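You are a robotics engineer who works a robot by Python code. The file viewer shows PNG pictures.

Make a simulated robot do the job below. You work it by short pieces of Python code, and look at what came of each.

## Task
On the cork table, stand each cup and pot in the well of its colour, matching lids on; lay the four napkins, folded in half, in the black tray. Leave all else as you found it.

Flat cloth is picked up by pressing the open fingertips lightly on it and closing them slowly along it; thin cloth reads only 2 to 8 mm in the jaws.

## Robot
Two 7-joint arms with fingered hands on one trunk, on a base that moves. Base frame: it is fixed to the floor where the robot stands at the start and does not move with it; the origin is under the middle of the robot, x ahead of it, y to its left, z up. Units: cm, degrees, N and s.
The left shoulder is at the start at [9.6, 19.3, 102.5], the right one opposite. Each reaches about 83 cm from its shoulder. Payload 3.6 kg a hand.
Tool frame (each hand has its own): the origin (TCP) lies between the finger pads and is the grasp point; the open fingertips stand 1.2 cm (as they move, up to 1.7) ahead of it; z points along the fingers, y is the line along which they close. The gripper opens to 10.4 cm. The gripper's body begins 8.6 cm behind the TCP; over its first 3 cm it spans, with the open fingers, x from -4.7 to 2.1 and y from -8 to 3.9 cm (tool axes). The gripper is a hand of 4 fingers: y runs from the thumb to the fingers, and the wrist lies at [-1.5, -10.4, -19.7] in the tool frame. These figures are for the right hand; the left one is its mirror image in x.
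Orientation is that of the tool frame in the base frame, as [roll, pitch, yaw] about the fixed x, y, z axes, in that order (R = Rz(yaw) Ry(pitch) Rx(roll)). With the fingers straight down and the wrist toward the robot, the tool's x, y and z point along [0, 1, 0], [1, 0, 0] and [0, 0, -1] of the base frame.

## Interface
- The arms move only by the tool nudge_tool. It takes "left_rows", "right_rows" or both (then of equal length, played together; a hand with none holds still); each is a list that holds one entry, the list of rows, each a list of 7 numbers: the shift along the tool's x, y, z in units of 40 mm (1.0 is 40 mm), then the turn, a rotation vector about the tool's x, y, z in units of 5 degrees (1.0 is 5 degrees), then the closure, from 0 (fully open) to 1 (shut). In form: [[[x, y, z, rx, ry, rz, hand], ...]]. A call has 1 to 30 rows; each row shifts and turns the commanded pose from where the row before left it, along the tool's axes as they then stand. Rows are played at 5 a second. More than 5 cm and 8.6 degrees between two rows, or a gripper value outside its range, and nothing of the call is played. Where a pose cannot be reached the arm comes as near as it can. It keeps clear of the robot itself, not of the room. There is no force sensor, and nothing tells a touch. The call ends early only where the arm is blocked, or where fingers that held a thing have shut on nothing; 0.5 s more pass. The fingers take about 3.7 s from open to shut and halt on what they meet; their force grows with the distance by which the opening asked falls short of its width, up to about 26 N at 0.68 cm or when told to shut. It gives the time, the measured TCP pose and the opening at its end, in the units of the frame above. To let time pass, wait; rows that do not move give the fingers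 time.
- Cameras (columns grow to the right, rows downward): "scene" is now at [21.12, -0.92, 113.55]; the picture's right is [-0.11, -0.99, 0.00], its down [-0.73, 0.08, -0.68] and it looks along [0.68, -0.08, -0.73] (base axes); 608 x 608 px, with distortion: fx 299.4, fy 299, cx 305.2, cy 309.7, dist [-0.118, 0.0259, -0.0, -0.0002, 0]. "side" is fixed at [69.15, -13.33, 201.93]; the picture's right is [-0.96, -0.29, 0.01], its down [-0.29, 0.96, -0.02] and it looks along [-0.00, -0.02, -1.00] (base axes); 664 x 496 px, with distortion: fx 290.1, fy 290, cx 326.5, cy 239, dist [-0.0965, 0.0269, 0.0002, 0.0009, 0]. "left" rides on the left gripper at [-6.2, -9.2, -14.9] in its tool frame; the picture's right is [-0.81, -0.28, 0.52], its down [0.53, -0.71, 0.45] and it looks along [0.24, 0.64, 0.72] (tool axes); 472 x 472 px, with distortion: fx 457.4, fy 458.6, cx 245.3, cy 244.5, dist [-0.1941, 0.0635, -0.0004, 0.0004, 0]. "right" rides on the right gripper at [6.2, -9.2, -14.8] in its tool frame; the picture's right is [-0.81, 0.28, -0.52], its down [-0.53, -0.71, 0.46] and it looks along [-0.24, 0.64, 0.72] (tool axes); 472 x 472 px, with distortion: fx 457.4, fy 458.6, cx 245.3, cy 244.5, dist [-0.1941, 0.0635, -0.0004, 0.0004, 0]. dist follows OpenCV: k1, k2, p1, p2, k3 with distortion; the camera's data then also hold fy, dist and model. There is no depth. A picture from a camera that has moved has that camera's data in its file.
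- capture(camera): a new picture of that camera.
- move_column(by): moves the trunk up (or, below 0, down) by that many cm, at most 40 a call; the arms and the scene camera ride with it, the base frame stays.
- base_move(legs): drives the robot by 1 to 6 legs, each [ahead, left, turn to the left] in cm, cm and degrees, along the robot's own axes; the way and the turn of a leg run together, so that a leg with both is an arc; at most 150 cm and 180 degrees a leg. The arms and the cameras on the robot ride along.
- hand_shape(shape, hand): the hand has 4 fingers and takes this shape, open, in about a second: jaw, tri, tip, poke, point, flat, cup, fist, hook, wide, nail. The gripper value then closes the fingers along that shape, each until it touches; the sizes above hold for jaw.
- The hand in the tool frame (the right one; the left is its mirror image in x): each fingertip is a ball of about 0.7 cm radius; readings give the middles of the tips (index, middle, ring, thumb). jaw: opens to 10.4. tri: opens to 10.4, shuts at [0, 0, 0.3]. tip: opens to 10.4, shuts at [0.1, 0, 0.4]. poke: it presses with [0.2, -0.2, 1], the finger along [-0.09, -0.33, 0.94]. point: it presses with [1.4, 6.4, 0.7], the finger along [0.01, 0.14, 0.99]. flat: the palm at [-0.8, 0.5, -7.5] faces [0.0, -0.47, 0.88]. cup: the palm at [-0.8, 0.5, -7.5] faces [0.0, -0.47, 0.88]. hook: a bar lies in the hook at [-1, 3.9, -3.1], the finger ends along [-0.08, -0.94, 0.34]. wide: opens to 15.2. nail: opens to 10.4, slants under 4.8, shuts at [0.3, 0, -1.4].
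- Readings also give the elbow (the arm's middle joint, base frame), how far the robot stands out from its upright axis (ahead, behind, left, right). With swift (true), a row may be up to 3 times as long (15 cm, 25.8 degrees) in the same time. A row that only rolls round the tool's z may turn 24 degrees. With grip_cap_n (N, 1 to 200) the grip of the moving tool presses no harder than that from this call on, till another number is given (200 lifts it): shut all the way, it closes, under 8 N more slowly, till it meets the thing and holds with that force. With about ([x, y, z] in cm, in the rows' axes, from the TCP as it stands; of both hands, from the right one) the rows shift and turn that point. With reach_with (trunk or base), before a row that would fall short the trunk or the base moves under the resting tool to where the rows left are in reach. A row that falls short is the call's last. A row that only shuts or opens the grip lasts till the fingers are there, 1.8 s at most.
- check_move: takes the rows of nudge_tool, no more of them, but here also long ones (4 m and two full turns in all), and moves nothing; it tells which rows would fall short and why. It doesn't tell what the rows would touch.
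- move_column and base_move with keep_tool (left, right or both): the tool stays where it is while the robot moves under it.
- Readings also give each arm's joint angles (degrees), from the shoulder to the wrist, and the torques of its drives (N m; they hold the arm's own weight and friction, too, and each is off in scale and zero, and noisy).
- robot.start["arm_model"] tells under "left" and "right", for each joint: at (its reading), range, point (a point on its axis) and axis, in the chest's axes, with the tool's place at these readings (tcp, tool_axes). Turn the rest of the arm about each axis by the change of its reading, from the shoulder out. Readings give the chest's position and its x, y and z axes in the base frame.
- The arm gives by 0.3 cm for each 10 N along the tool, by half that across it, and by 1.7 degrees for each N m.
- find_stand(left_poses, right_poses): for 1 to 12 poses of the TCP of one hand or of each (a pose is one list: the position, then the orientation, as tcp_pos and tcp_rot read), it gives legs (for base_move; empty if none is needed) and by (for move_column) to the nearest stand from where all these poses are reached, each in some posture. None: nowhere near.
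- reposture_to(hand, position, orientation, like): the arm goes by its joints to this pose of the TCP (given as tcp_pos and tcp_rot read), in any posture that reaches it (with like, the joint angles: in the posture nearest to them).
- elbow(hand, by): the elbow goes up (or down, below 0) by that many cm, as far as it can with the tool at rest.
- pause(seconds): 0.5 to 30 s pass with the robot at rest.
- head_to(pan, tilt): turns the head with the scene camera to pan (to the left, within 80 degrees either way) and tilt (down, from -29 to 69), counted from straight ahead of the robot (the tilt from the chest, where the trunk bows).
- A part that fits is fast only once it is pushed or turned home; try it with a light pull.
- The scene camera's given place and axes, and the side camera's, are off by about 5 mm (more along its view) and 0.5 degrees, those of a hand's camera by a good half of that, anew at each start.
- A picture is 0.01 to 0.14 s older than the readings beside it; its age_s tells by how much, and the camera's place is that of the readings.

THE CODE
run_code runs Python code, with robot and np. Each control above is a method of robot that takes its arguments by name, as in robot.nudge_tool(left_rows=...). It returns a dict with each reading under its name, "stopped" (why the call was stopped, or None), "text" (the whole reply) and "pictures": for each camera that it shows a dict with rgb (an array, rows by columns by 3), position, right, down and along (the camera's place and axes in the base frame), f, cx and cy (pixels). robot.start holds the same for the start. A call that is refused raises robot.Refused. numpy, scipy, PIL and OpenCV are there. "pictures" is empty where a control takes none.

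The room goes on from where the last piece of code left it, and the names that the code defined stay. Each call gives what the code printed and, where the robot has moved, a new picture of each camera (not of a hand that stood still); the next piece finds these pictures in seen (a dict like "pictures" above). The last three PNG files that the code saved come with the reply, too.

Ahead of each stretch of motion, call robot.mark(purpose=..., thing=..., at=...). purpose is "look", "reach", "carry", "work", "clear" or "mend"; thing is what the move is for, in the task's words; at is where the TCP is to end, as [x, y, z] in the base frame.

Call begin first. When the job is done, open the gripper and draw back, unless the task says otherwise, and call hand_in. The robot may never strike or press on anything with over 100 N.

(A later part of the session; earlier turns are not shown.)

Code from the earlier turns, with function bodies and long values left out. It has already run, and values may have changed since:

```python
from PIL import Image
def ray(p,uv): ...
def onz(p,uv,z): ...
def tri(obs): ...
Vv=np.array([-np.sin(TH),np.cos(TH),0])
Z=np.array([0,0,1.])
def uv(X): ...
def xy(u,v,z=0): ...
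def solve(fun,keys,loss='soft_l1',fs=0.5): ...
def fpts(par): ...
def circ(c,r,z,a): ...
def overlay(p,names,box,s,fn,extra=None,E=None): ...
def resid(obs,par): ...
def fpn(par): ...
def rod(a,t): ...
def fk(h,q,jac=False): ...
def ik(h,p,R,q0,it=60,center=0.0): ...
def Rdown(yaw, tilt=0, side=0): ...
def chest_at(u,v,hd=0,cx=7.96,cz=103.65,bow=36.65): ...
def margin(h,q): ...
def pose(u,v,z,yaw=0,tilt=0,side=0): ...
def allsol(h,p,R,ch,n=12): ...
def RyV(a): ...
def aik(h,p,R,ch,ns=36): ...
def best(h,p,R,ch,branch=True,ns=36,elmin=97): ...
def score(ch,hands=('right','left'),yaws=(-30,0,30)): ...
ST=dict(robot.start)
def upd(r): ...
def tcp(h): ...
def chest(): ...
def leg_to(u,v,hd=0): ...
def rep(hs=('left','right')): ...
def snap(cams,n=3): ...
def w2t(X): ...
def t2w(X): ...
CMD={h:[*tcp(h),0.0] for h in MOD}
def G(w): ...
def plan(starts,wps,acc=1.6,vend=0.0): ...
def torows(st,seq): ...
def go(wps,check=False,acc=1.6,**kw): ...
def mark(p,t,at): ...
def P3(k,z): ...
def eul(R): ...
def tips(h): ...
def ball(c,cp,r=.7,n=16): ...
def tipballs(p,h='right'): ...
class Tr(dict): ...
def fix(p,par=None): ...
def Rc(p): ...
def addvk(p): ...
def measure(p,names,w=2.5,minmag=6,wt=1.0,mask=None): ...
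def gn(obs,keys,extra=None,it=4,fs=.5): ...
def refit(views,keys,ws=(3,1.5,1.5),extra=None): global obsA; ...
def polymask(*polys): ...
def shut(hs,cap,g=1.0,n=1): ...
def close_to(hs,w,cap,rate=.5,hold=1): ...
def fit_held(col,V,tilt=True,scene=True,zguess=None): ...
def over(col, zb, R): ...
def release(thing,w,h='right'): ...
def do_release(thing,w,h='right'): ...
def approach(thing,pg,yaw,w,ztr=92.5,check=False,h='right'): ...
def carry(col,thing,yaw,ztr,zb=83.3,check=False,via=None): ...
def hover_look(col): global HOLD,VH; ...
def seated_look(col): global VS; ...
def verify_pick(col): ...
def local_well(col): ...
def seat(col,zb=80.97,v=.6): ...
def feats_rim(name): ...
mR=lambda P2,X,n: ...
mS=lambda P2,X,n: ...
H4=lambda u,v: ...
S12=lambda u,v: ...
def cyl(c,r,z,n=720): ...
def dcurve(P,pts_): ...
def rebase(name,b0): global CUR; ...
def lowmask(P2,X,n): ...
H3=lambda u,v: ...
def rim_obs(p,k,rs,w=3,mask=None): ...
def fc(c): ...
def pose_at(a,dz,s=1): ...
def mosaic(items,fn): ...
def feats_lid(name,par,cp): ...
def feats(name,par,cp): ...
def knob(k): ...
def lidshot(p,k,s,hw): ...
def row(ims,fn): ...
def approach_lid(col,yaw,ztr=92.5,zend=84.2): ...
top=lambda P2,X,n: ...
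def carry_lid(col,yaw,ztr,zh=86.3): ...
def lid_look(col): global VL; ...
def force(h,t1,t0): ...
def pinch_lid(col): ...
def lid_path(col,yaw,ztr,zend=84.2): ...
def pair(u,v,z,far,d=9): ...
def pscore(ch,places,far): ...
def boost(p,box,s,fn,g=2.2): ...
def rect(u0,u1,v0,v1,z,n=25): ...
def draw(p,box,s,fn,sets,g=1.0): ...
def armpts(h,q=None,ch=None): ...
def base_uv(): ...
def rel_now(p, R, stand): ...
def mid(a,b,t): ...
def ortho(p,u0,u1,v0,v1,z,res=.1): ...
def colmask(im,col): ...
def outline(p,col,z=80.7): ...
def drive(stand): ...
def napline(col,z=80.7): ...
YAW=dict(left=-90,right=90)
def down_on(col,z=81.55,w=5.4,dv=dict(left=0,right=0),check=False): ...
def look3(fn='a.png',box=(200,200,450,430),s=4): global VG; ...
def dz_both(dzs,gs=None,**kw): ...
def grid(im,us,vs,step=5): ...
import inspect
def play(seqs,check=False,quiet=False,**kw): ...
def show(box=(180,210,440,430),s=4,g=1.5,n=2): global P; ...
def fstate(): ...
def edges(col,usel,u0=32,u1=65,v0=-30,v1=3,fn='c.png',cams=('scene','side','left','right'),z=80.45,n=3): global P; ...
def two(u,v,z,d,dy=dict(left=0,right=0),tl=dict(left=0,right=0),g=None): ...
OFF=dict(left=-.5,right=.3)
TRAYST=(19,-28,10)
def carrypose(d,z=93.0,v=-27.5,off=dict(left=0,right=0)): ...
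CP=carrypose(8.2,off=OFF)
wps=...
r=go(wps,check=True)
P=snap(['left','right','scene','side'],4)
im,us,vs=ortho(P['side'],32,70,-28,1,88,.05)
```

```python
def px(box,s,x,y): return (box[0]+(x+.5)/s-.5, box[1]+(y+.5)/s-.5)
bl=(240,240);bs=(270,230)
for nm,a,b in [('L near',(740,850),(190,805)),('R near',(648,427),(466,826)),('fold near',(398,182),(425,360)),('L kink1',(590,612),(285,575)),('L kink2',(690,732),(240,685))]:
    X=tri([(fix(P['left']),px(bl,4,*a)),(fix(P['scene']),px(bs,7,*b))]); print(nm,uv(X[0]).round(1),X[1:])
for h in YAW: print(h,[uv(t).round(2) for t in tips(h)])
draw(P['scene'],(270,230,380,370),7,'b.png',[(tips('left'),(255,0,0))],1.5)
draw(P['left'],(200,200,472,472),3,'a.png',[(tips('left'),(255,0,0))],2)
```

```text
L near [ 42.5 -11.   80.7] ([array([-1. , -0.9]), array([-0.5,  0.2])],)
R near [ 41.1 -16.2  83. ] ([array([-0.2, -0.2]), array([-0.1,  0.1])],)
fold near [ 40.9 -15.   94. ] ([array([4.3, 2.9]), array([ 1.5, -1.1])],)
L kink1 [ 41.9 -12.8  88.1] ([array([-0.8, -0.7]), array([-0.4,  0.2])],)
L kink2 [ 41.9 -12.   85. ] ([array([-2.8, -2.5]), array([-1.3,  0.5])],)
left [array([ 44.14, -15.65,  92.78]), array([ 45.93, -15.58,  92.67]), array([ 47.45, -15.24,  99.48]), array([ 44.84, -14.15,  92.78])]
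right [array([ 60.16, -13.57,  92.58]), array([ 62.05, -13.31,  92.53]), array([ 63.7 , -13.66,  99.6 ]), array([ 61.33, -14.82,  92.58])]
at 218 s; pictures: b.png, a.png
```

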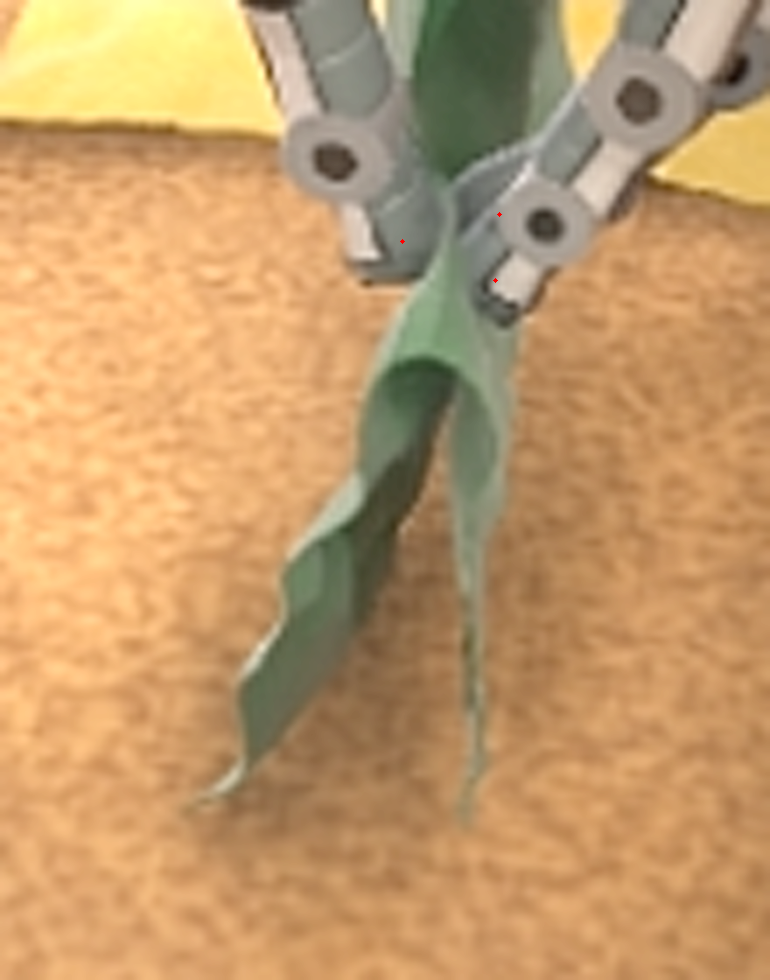

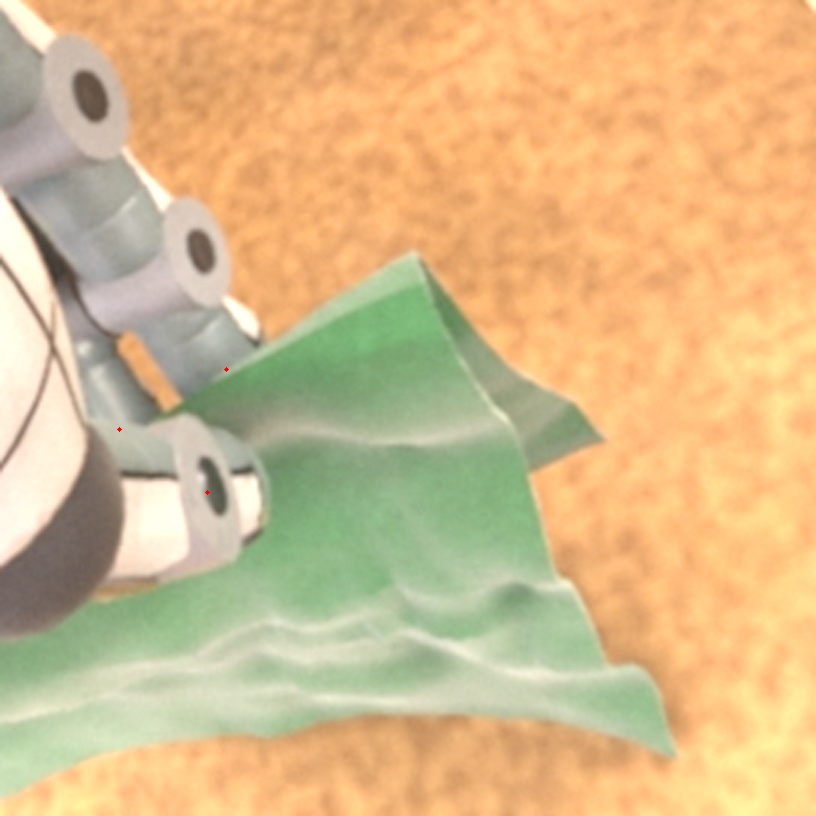

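```python
f=fix(P['right'])
def on_v(p,q,v):
    d=ray(p,q)[0]; t=(v-p['position']@Vv)/(d@Vv); return p['position']+t*d
for v in (-13,-13.7,-14.4,-15.1,-15.8):
    print(v,'fold far',uv(on_v(f,(354,384),v)).round(1),'R far',uv(on_v(f,(218,421.5),v)).round(1),'crest',uv(on_v(f,(220,290),v)).round(1),uv(on_v(f,(133,228),v)).round(1),uv(on_v(f,(0,147),v)).round(1))
```

```text
-13 fold far [ 67.  -13.   93.5] R far [ 66.4 -13.   81.9] crest [ 59.7 -13.   93.4] [ 55.5 -13.   93.3] [ 49.3 -13.   92.3]
-13.7 fold far [ 66.2 -13.7  94.5] R far [ 65.7 -13.7  83.6] crest [ 59.5 -13.7  94.4] [ 55.6 -13.7  94.3] [ 49.7 -13.7  93.3]
-14.4 fold far [ 65.5 -14.4  95.5] R far [ 65.  -14.4  85.4] crest [ 59.2 -14.4  95.4] [ 55.6 -14.4  95.3] [ 50.2 -14.4  94.4]
-15.1 fold far [ 64.8 -15.1  96.4] R far [ 64.3 -15.1  87.1] crest [ 59.  -15.1  96.3] [ 55.6 -15.1  96.3] [ 50.7 -15.1  95.4]
-15.8 fold far [ 64.1 -15.8  97.4] R far [ 63.6 -15.8  88.9] crest [ 58.7 -15.8  97.3] [ 55.7 -15.8  97.2] [ 51.1 -15.8  96.5]
at 218 s; pictures: none, as the robot has not moved
```

```python
rep(['left','right'])
T=two(74.7,-26,94.4,8.15,OFF); T['left'][0][2]+=.9; T['right'][0][2]-=.9
CP={h:(*rel_now(T[h][0],T[h][1],TRAYST),None) for h in T}
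mark('carry','green napkin',(T['left'][0]+T['right'][0])/2)
go([dict(**CP,v=1.2)])
drive(TRAYST)
rep(['left','right']); show((150,130,470,430),3,n=1)
```

```text
t 217.5 stopped None base [ -2.36 -20.22] 15.3 chest [10.27, -15.86, 103.84]
left [ 44.95 -15.98  92.97] yaw -84.9 zaxis [-0.002, -0.0, -1.0] w 0.32 q [130.0, 20.7, -76.2, 93.4, 110.7, -71.5, -26.9]
right [ 61.11 -13.63  93.01] yaw 95.3 zaxis [-0.003, -0.0, -1.0] w 0.0 q [126.2, 29.5, -67.4, 62.4, 106.3, -84.3, -45.8]
left rows 3 err [-0.02 -0.   -0.07] [-0.   0.1 -0.2]
right rows 3 err [ 0.01 -0.05 -0.02] [-0.2  0.1 -0.1]
t 220.9 stopped None base [ 18.85 -27.83] 9.9 chest [33.3, -17.4, 103.78]
left [ 66.58 -26.26  95.25] yaw -90.1 zaxis [-0.002, 0.0, -1.0] w 0.32 q [132.6, 22.5, -75.4, 92.6, 113.9, -73.7, -28.1]
right [ 82.86 -25.51  93.48] yaw 90.0 zaxis [-0.003, -0.002, -1.0] w 0.0 q [127.0, 27.3, -67.4, 61.0, 105.8, -84.2, -44.8]
t 220.9 stopped None base [ 18.85 -27.83] 9.9 chest [33.3, -17.4, 103.78]
left [ 66.58 -26.26  95.25] yaw -90.1 zaxis [-0.002, 0.0, -1.0] w 0.32 q [132.6, 22.5, -75.4, 92.6, 113.9, -73.7, -28.1]
right [ 82.86 -25.51  93.48] yaw 90.0 zaxis [-0.003, -0.002, -1.0] w 0.0 q [127.0, 27.3, -67.4, 61.0, 105.8, -84.2, -44.8]
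at 221 s; pictures: scene, right, left, side, a.png, b.png
```

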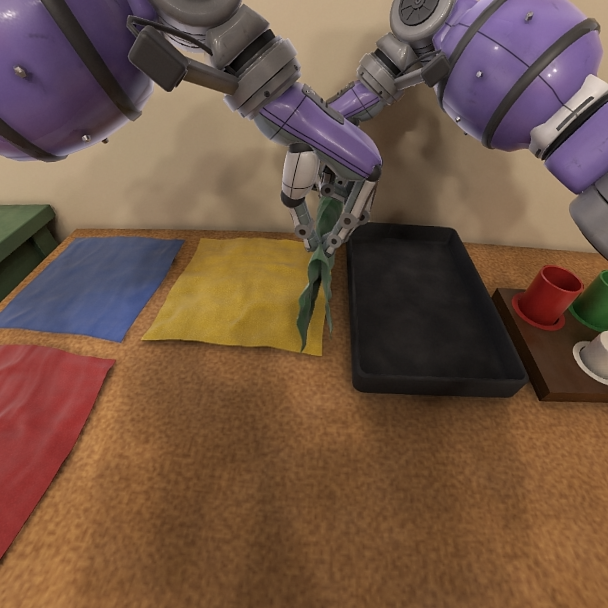

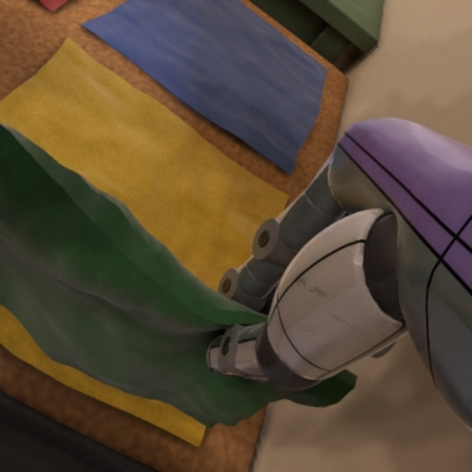

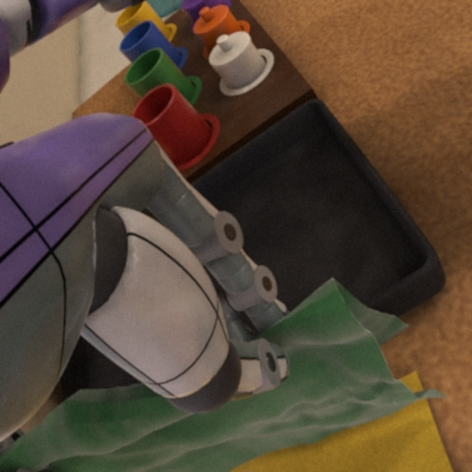

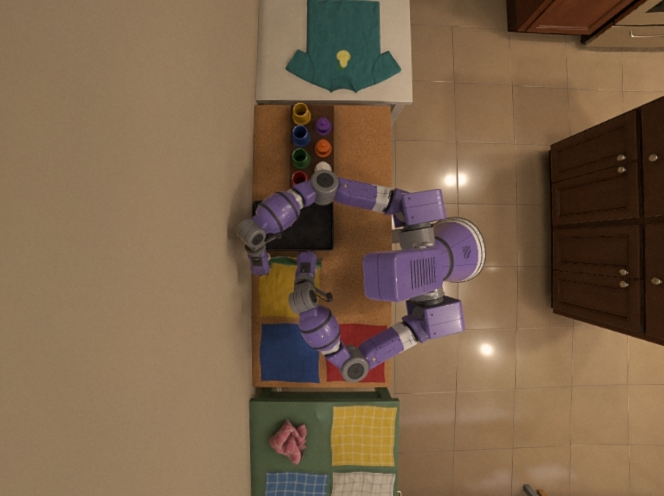

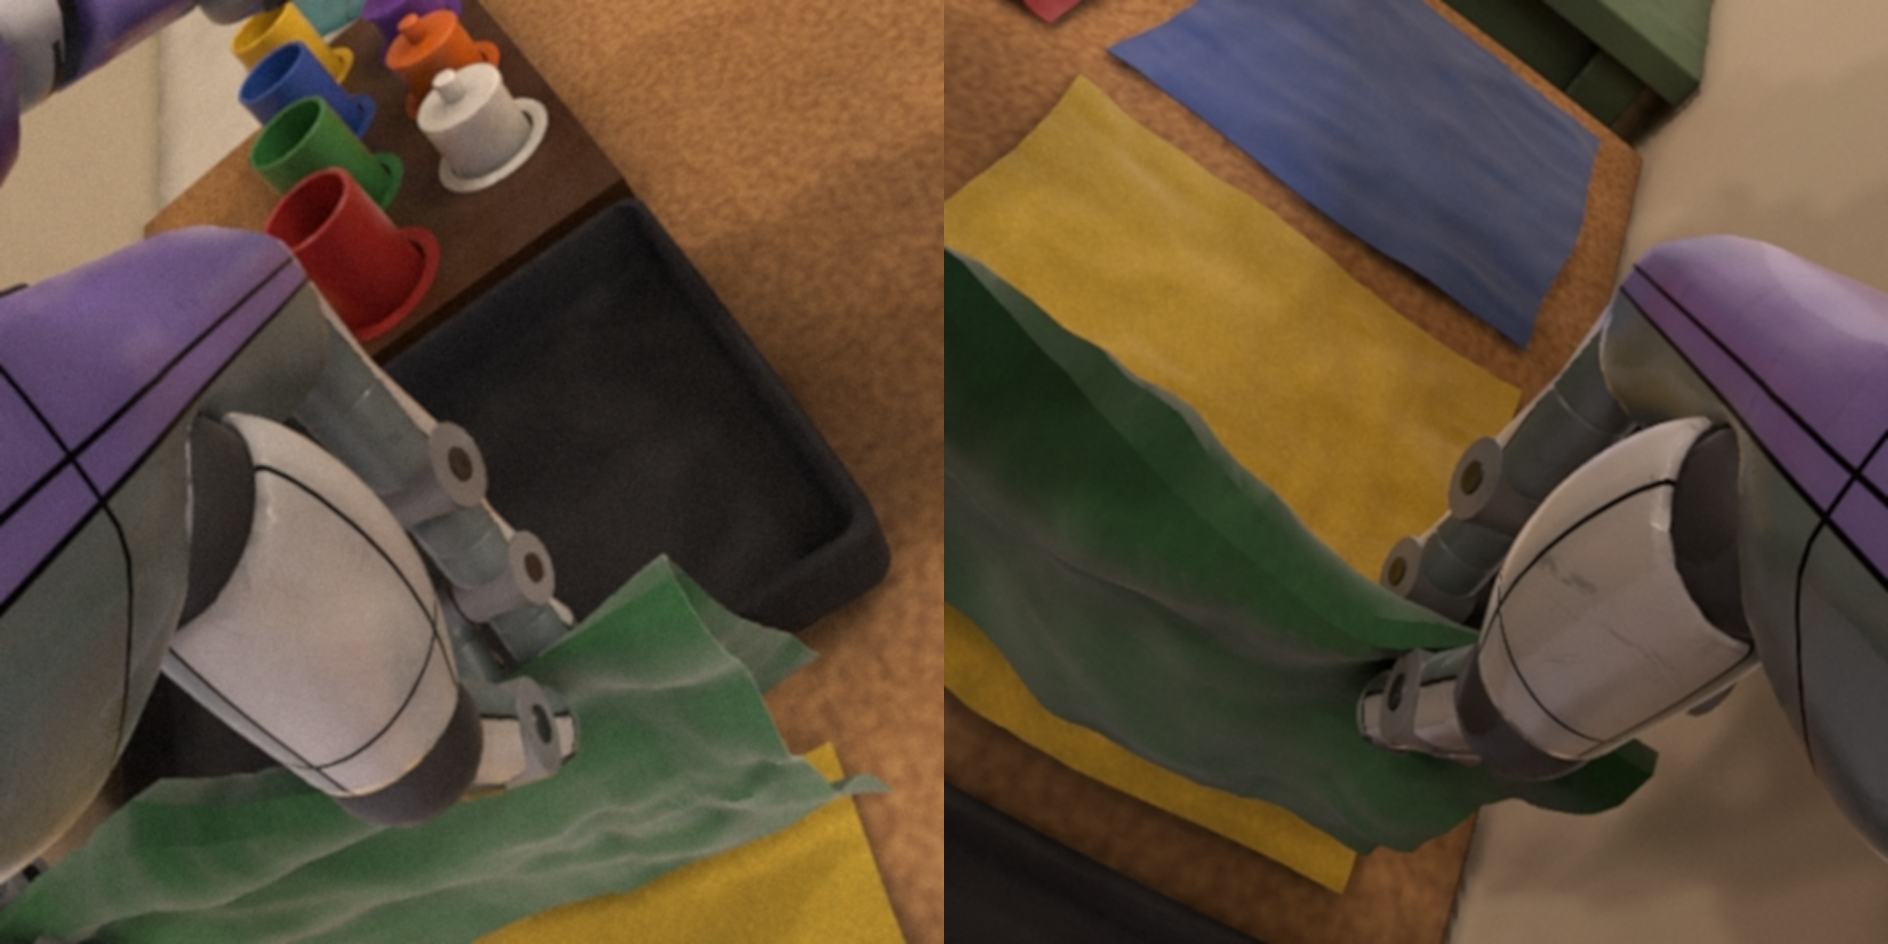

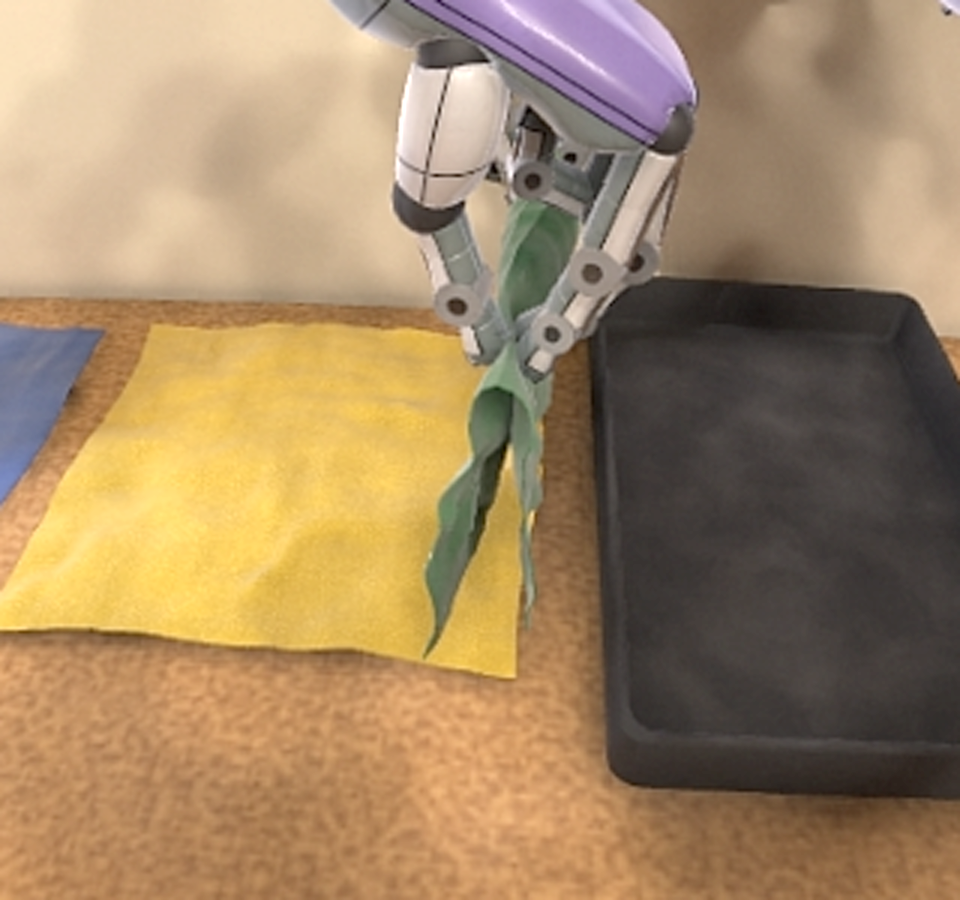

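```python
def laywp(pl,pr,d=8.15,u=74.7,oL=1.0,oR=-.55,g=None,**kw):
    return dict(left=(w2t(xy(u-d,pl[0]-oL,pl[1])),Rdown(-90),g),right=(w2t(xy(u+d,pr[0]-oR,pr[1])),Rdown(90),g),**kw)
wps=[laywp((-27.6,93.0),(-28.0,91.2),v=1.3,b=1),laywp((-34,91.4),(-33.5,89.8),v=1.5,b=2),laywp((-40,87.7),(-38.5,86.7),v=1.3,b=1),laywp((-42.5,85.5),(-40.8,85.0),v=1.0)]
r=go(wps,check=True)
if 'every row is in reach' in r['text']:
    mark('carry','green napkin',xy(74.7,-44,83))
    go(wps); rep(['left','right']); print(uv(np.array(ST['right_elbow']))); show((250,150,608,450),3,n=1,g=1.8)
```

```text
16 rows; every row is in reach
left fingertips at the last pose, as now bent (base frame): [[75.5, -22.0, 85.3], [77.2, -21.5, 85.2], [78.7, -21.0, 92.0], [75.9, -20.4, 85.3]]
right fingertips at the last pose, as now bent (base frame): [[90.1, -14.4, 84.6], [91.9, -13.9, 84.5], [93.5, -13.9, 91.6], [91.4, -15.5, 84.6]]
left rows 16 err [-0.01  0.01  0.05] [-0.   0.1 -0.2]
right rows 16 err [ 0.07  0.   -0.04] [-0.1  0.2  0. ]
t 226.3 stopped None base [ 18.88 -27.84] 9.9 chest [33.34, -17.4, 103.74]
left [ 66.5  -43.54  85.55] yaw -90.2 zaxis [-0.002, 0.0, -1.0] w 0.32 q [126.8, -3.7, -85.1, 78.1, 101.9, -59.9, -21.1]
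right [ 82.89 -40.31  84.96] yaw 90.0 zaxis [-0.003, -0.0, -1.0] w 0.0 q [115.0, 46.0, -64.2, 67.5, 108.0, -84.5, -59.9]
[ 58.11 -61.48  99.1 ]
at 226 s; pictures: scene, right, left, side, a.png, b.png
```

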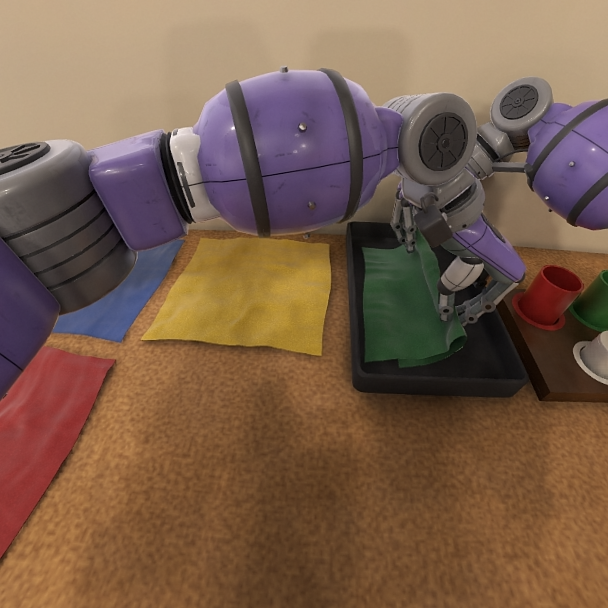

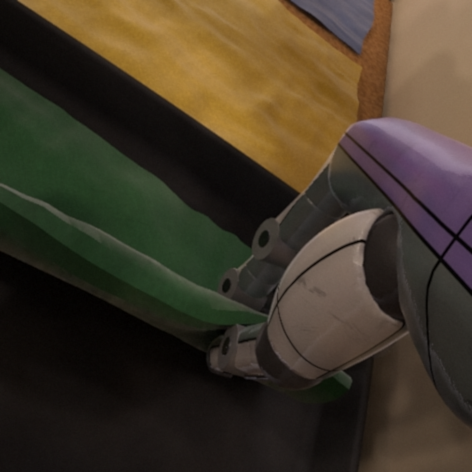

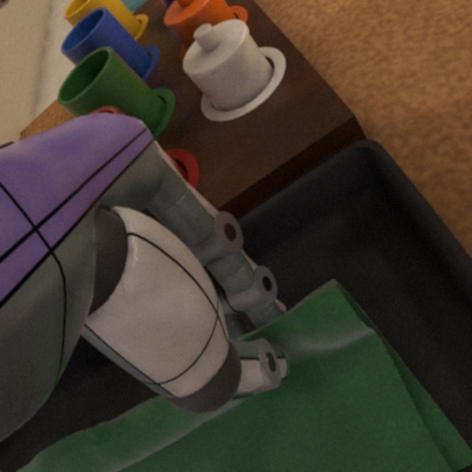

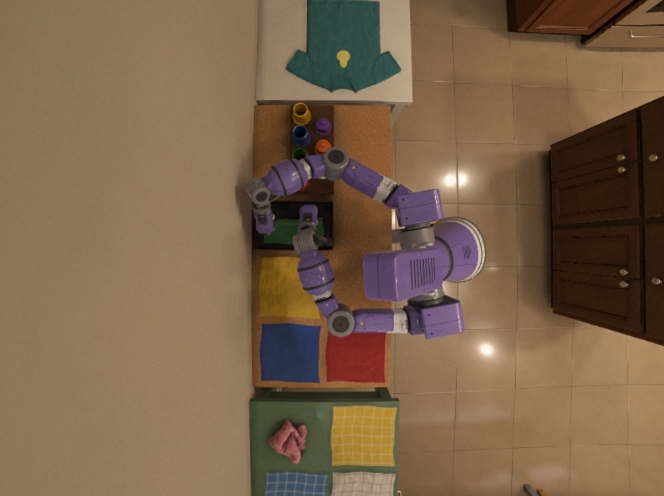

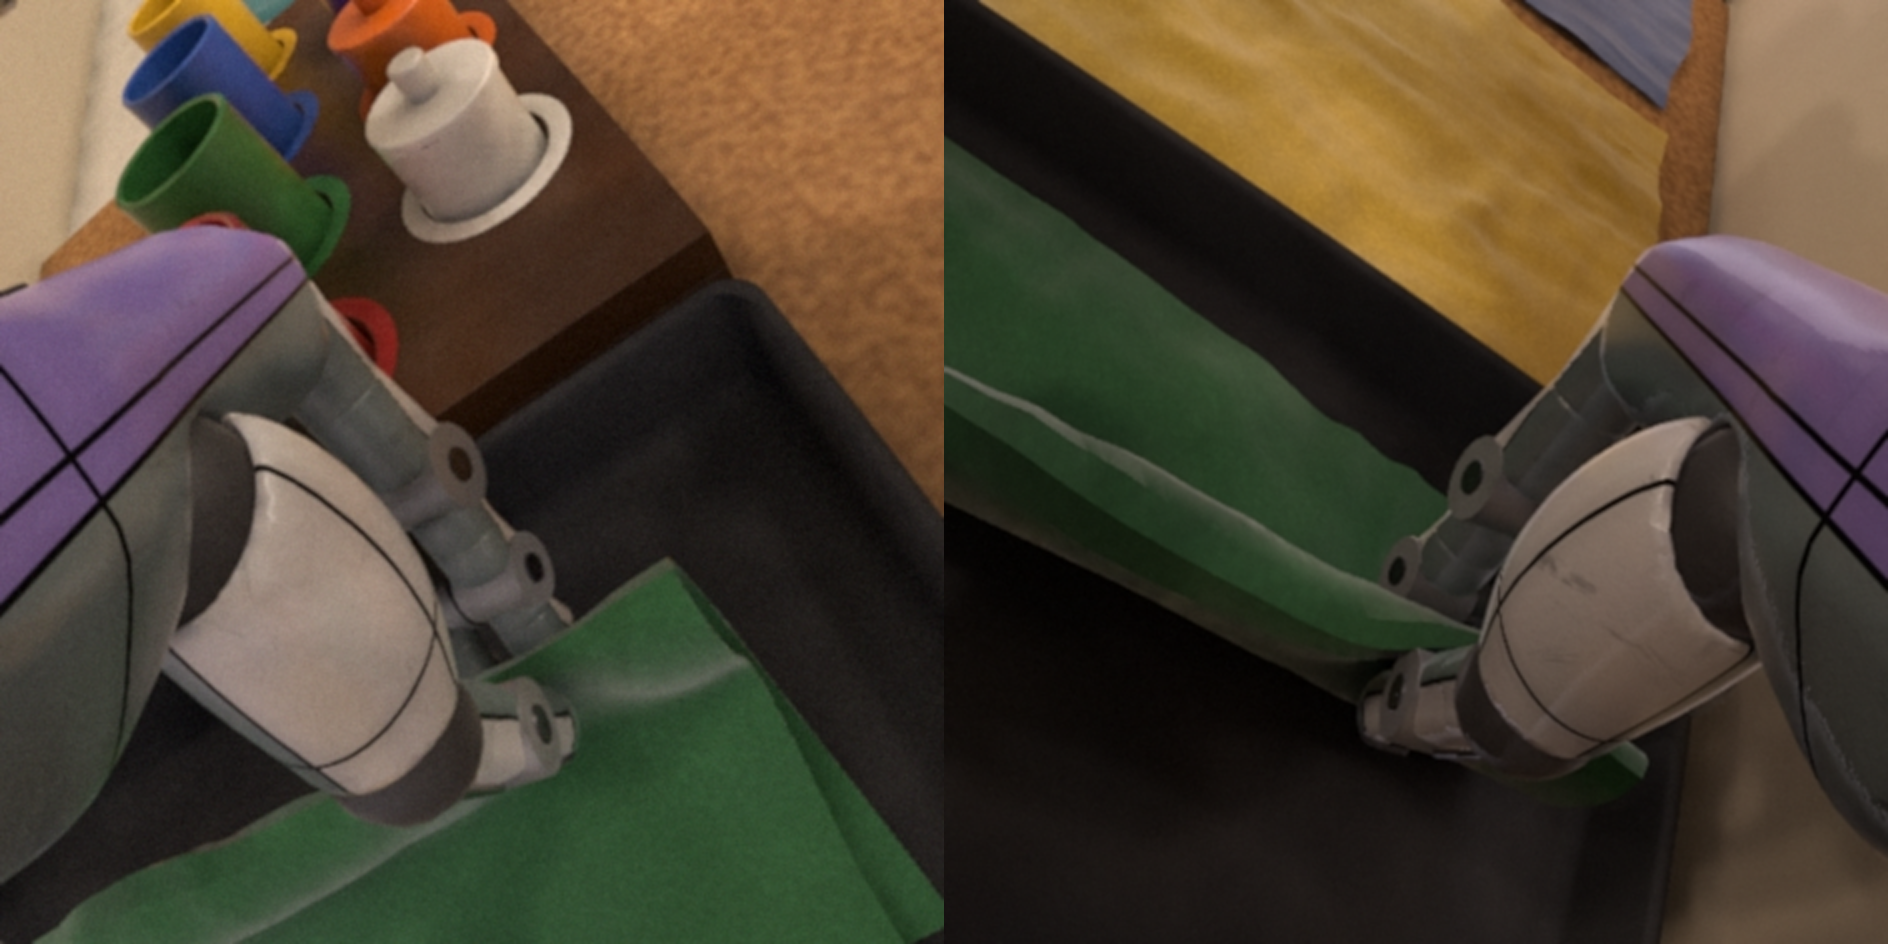

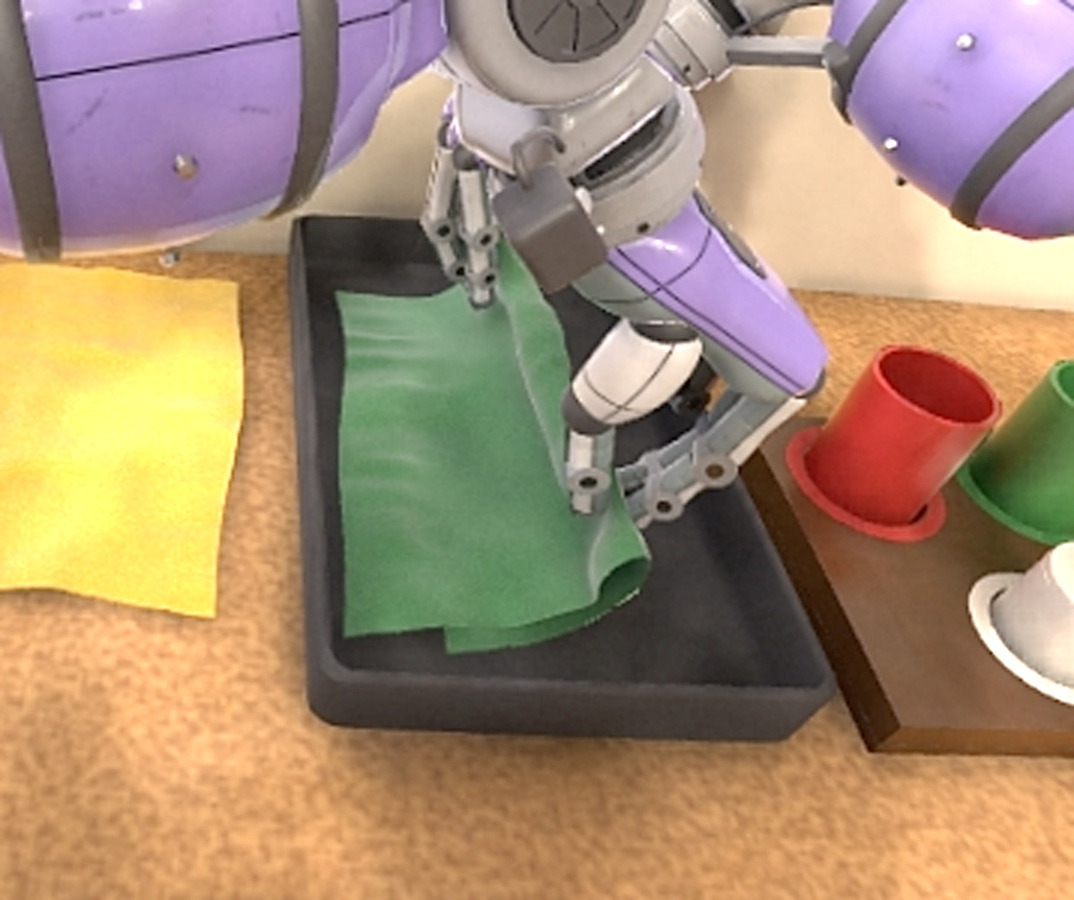

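```python
P=snap(['scene','left','right','side'],4)
f=fix(P['scene']); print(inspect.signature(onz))
for nm,q in dict(Lnear=(346,635),Rnear=(447,653),Lfar=(336,291)).items():
    print(nm,uv(np.ravel(onz(f,px((250,150),3,*q),81.0))).round(1))
boost(P['scene'],(340,220,500,400),6,'a.png',1.9)
im,us,vs=ortho(P['scene'],56,93,-52,-28,81.0,.05); Image.fromarray(grid((255*np.clip(im/255*1.9,0,1)**.85).astype(np.uint8),us,vs)).save('b.png')
```

```text
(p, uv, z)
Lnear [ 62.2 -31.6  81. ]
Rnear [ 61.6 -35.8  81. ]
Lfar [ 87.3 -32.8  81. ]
at 226 s; pictures: a.png, b.png
```

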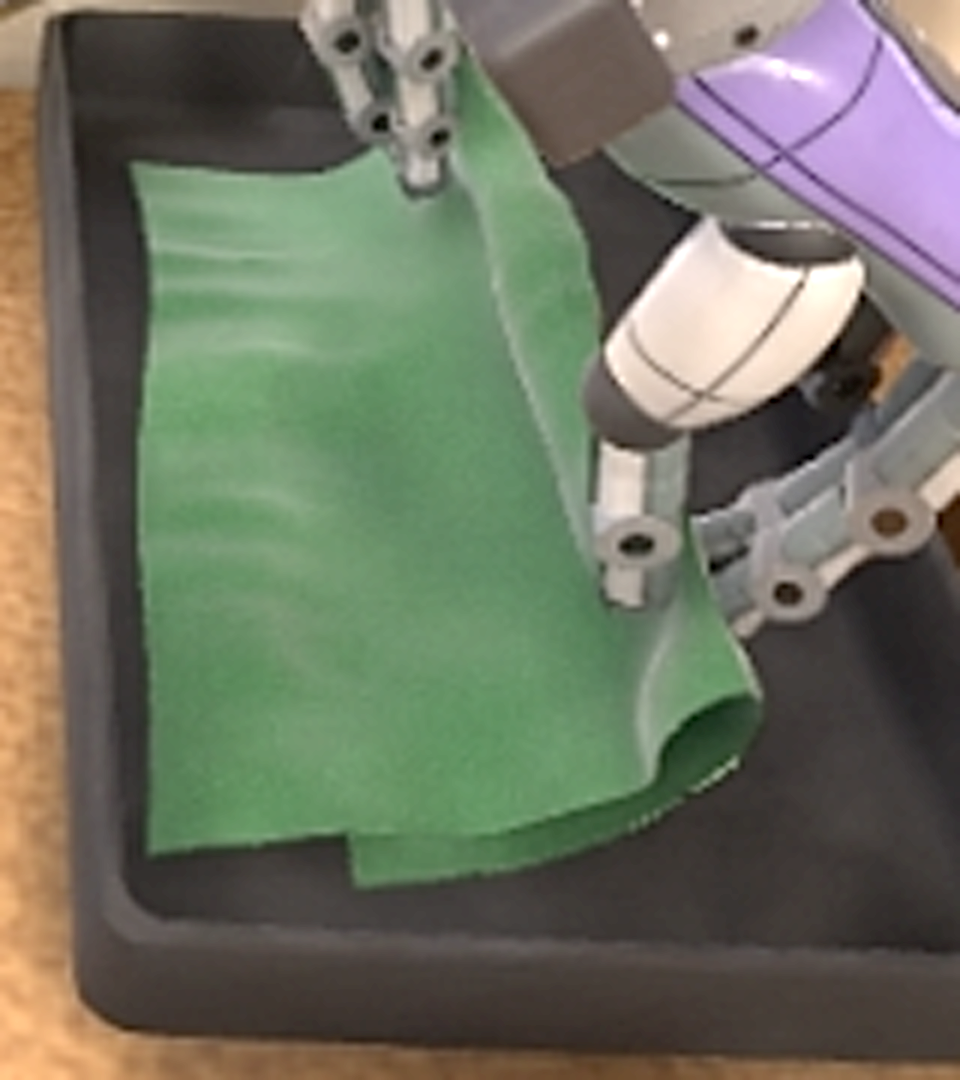

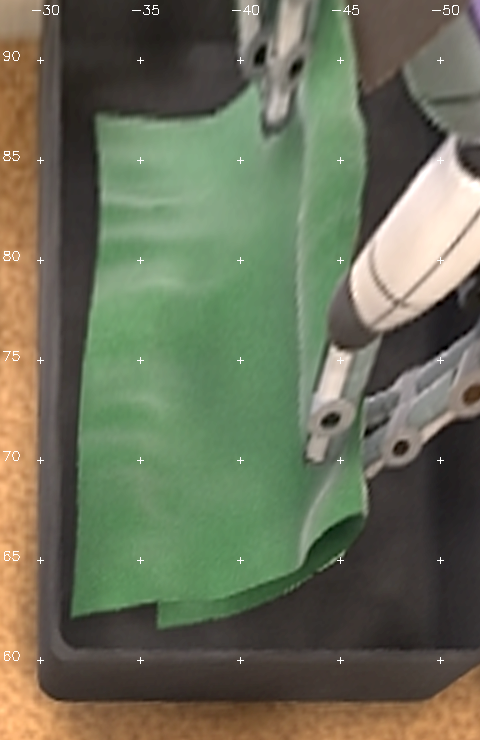

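```python
wps=[laywp((-43.8,83.8),(-42.2,83.6),v=.9,b=.5),laywp((-44.6,82.6),(-43.1,82.6),v=.6)]
mark('carry','green napkin',xy(74.7,-44,82.6))
go(wps); rep(['left','right']); print(uv(np.array(ST['right_elbow'])))
def traylook(z=81.0):
    global P
    P=snap(['left','right','scene'],2)
    mosaic([(P['left'],(0,0,472,472),2),(P['right'],(0,0,472,472),2)],'a.png')
    a=boost(P['scene'],(335,210,535,410),5,'b.png',1.9)
    im,us,vs=ortho(P['scene'],56,93,-53,-28,z,.037); im=grid((255*np.clip(im/255*1.9,0,1)**.85).astype(np.uint8),us,vs)
    Image.fromarray(np.hstack([a,im[:1000]])).save('b.png')
traylook()
```

```text
left rows 5 err [ 0.03 -0.    0.01] [-0.   0.1 -0.2]
right rows 5 err [0.05 0.01 0.03] [-0.1  0.2  0. ]
t 227.7 stopped None base [ 18.88 -27.84] 9.9 chest [33.34, -17.41, 103.74]
left [ 66.54 -45.66  82.61] yaw -90.2 zaxis [-0.002, 0.0, -1.0] w 0.32 q [123.7, -7.5, -86.8, 74.2, 99.4, -57.8, -22.0]
right [ 82.86 -42.61  82.63] yaw 90.0 zaxis [-0.003, -0.0, -1.0] w 0.0 q [112.0, 48.0, -63.6, 66.6, 108.1, -83.9, -63.9]
[ 57.4  -62.41  98.1 ]
at 228 s; pictures: scene, right, left, side, a.png, b.png
```

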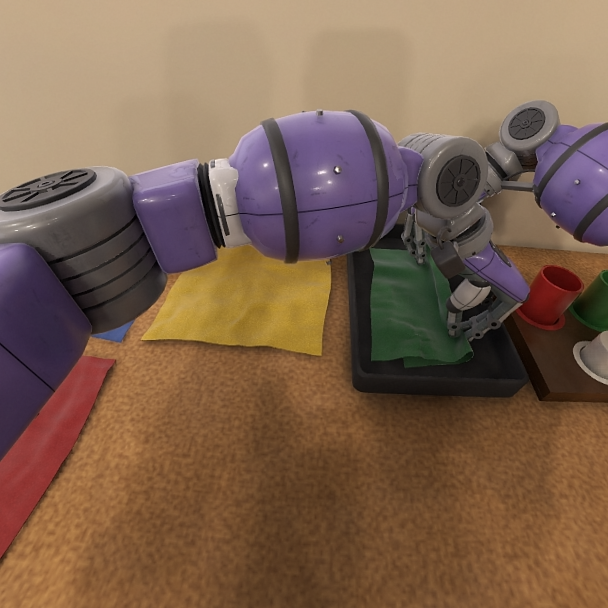

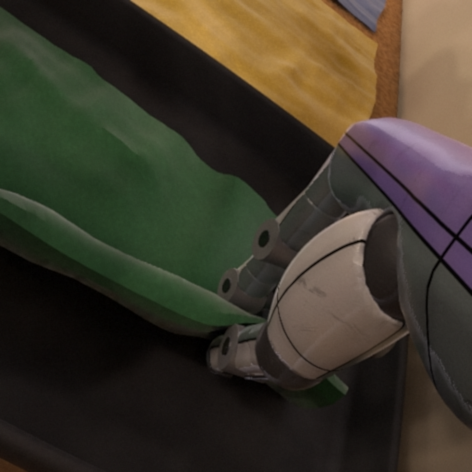

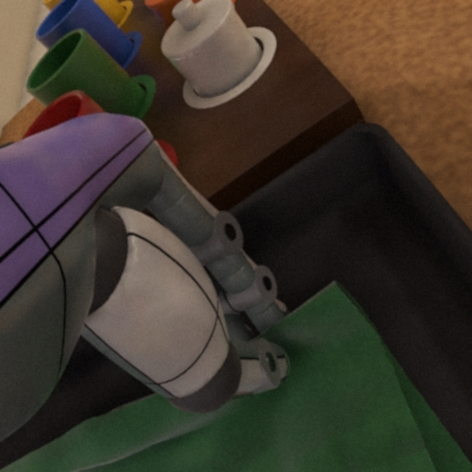

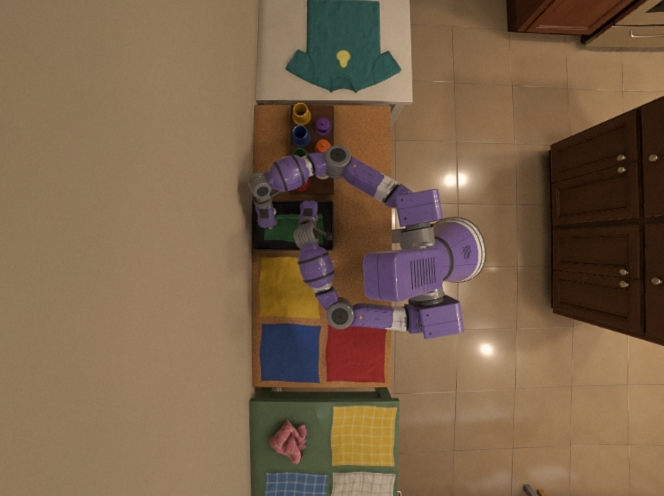

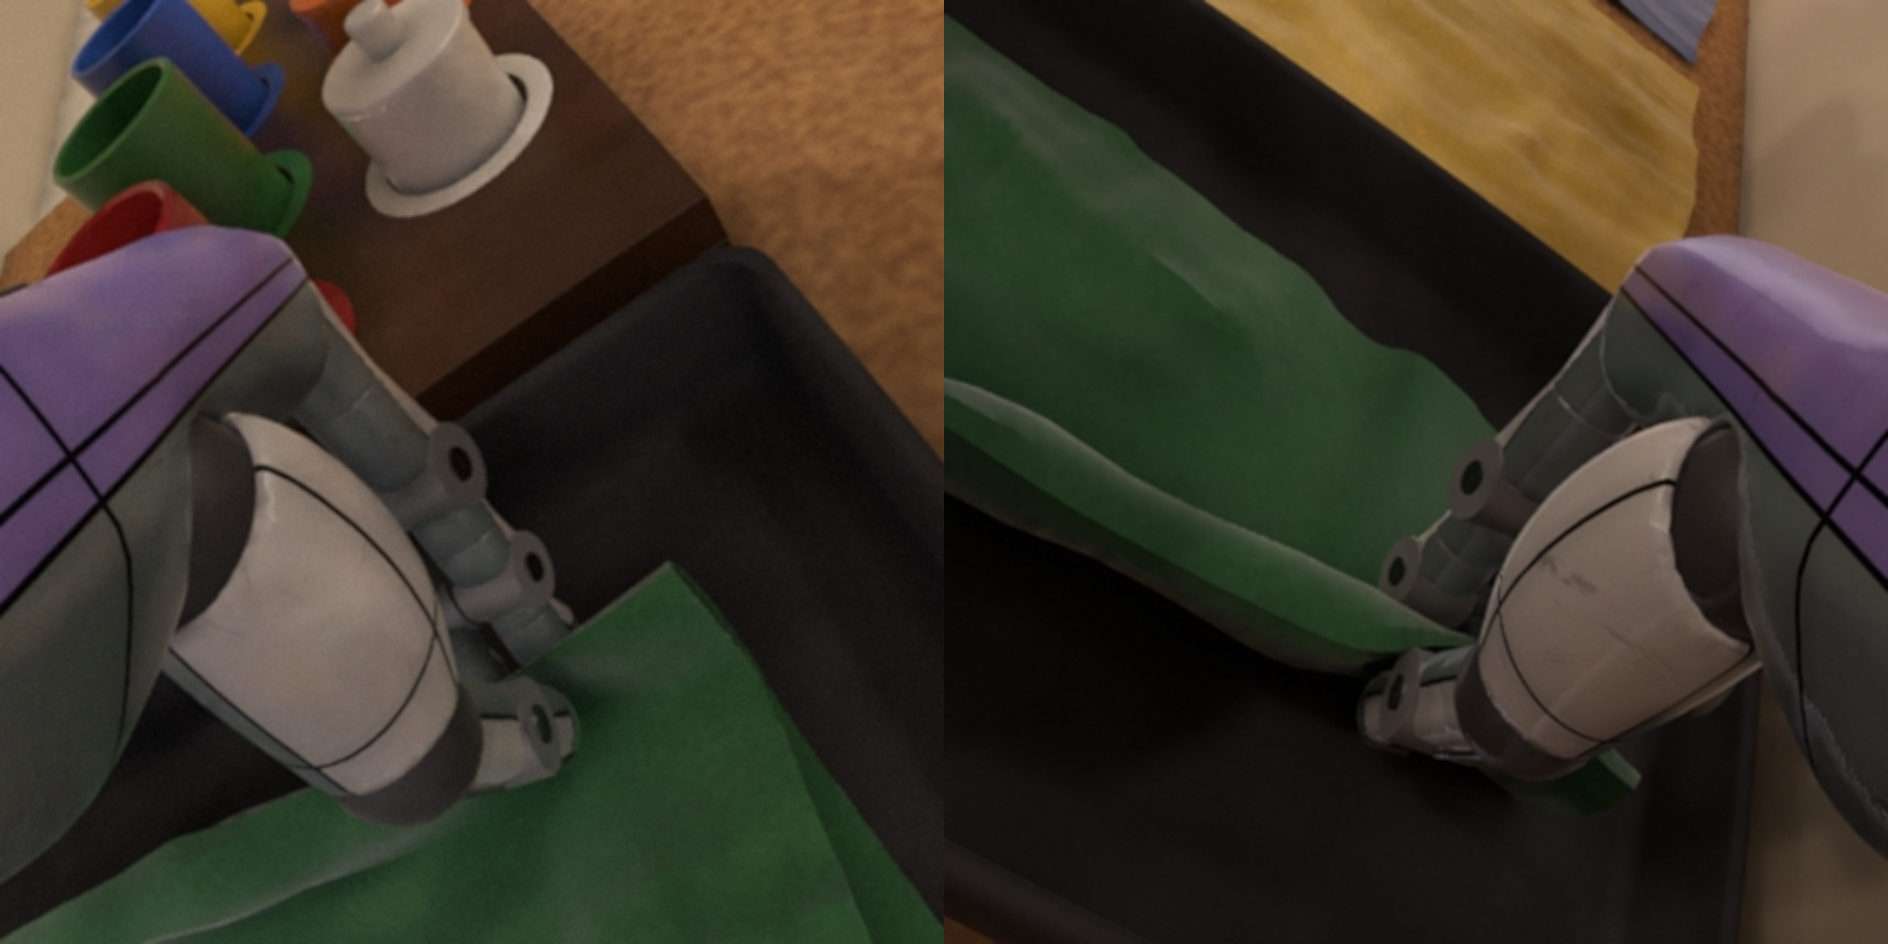

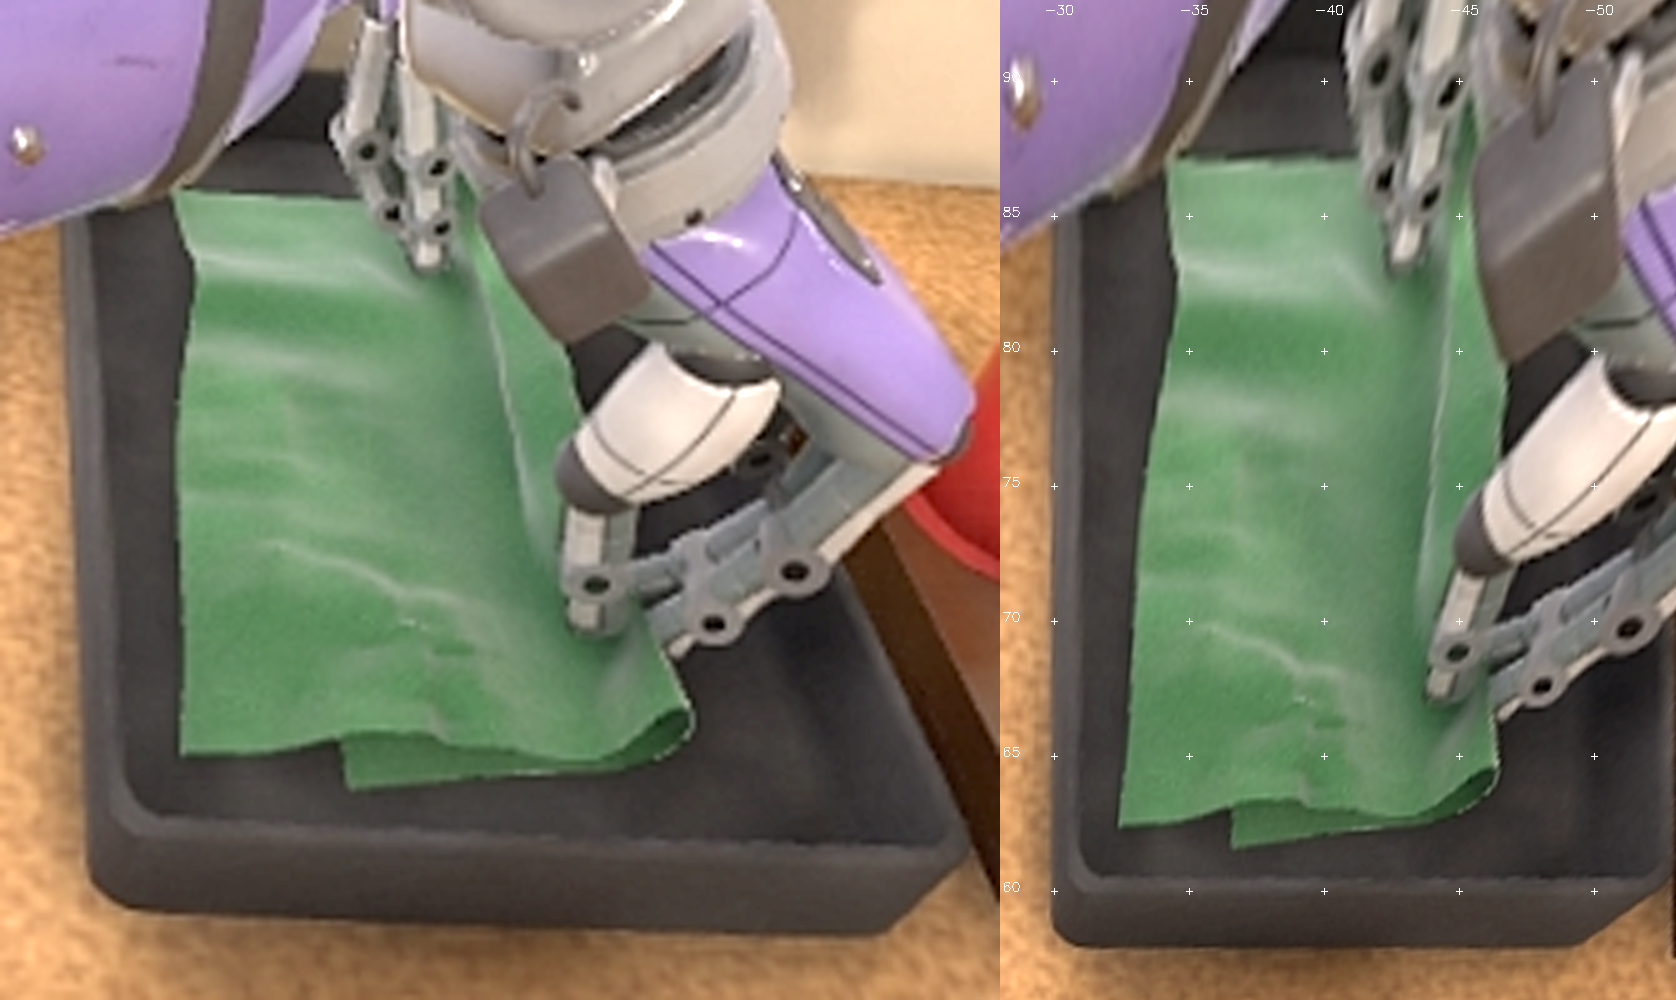

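```python
mark('clear','green napkin',xy(74.7,-45.5,85.5))
pl,pr=CMD['left'][0].copy(),CMD['right'][0].copy(); Rl,Rr=CMD['left'][1],CMD['right'][1]
L=[(0,0,.8),(0,.1,1.3),(0,.3,1.6),(-.1,.8,1.8),(-.3,1.5,1.9),(-.6,2.2,2.0),(-.8,2.8,2.0),(-.8,3.1,2.0)]
Rr_=[(-.3,0,.8),(-.8,0,1.4),(-1.4,0.1,1.9),(-2.0,.4,2.0),(-2.7,1.0,2.0),(-3.3,1.8,2.0),(-3.7,2.6,2.0),(-3.8,3.1,2.0)]
play({'left':[(pl+v*Vv+z*Z,Rl,G(w)) for v,z,w in L],'right':[(pr+v*Vv+z*Z,Rr,G(w)) for v,z,w in Rr_]})
rep(['left','right']); traylook()
```

```text
left rows 8 err [ 0.   -0.01  0.04] [-0.   0.1 -0.1]
right rows 8 err [ 0.04 -0.   -0.03] [-0.1  0.2 -0.1]
t 229.7 stopped None base [ 18.88 -27.84] 9.9 chest [33.34, -17.41, 103.78]
left [ 66.52 -46.47  85.74] yaw -90.1 zaxis [-0.002, 0.0, -1.0] w 1.92 q [126.4, -9.2, -84.2, 72.5, 100.7, -60.6, -21.2]
right [ 82.85 -46.42  85.67] yaw 89.9 zaxis [-0.003, 0.0, -1.0] w 1.98 q [115.8, 50.6, -63.7, 63.4, 110.2, -89.0, -66.8]
at 230 s; pictures: scene, right, left, side, a.png, b.png
```

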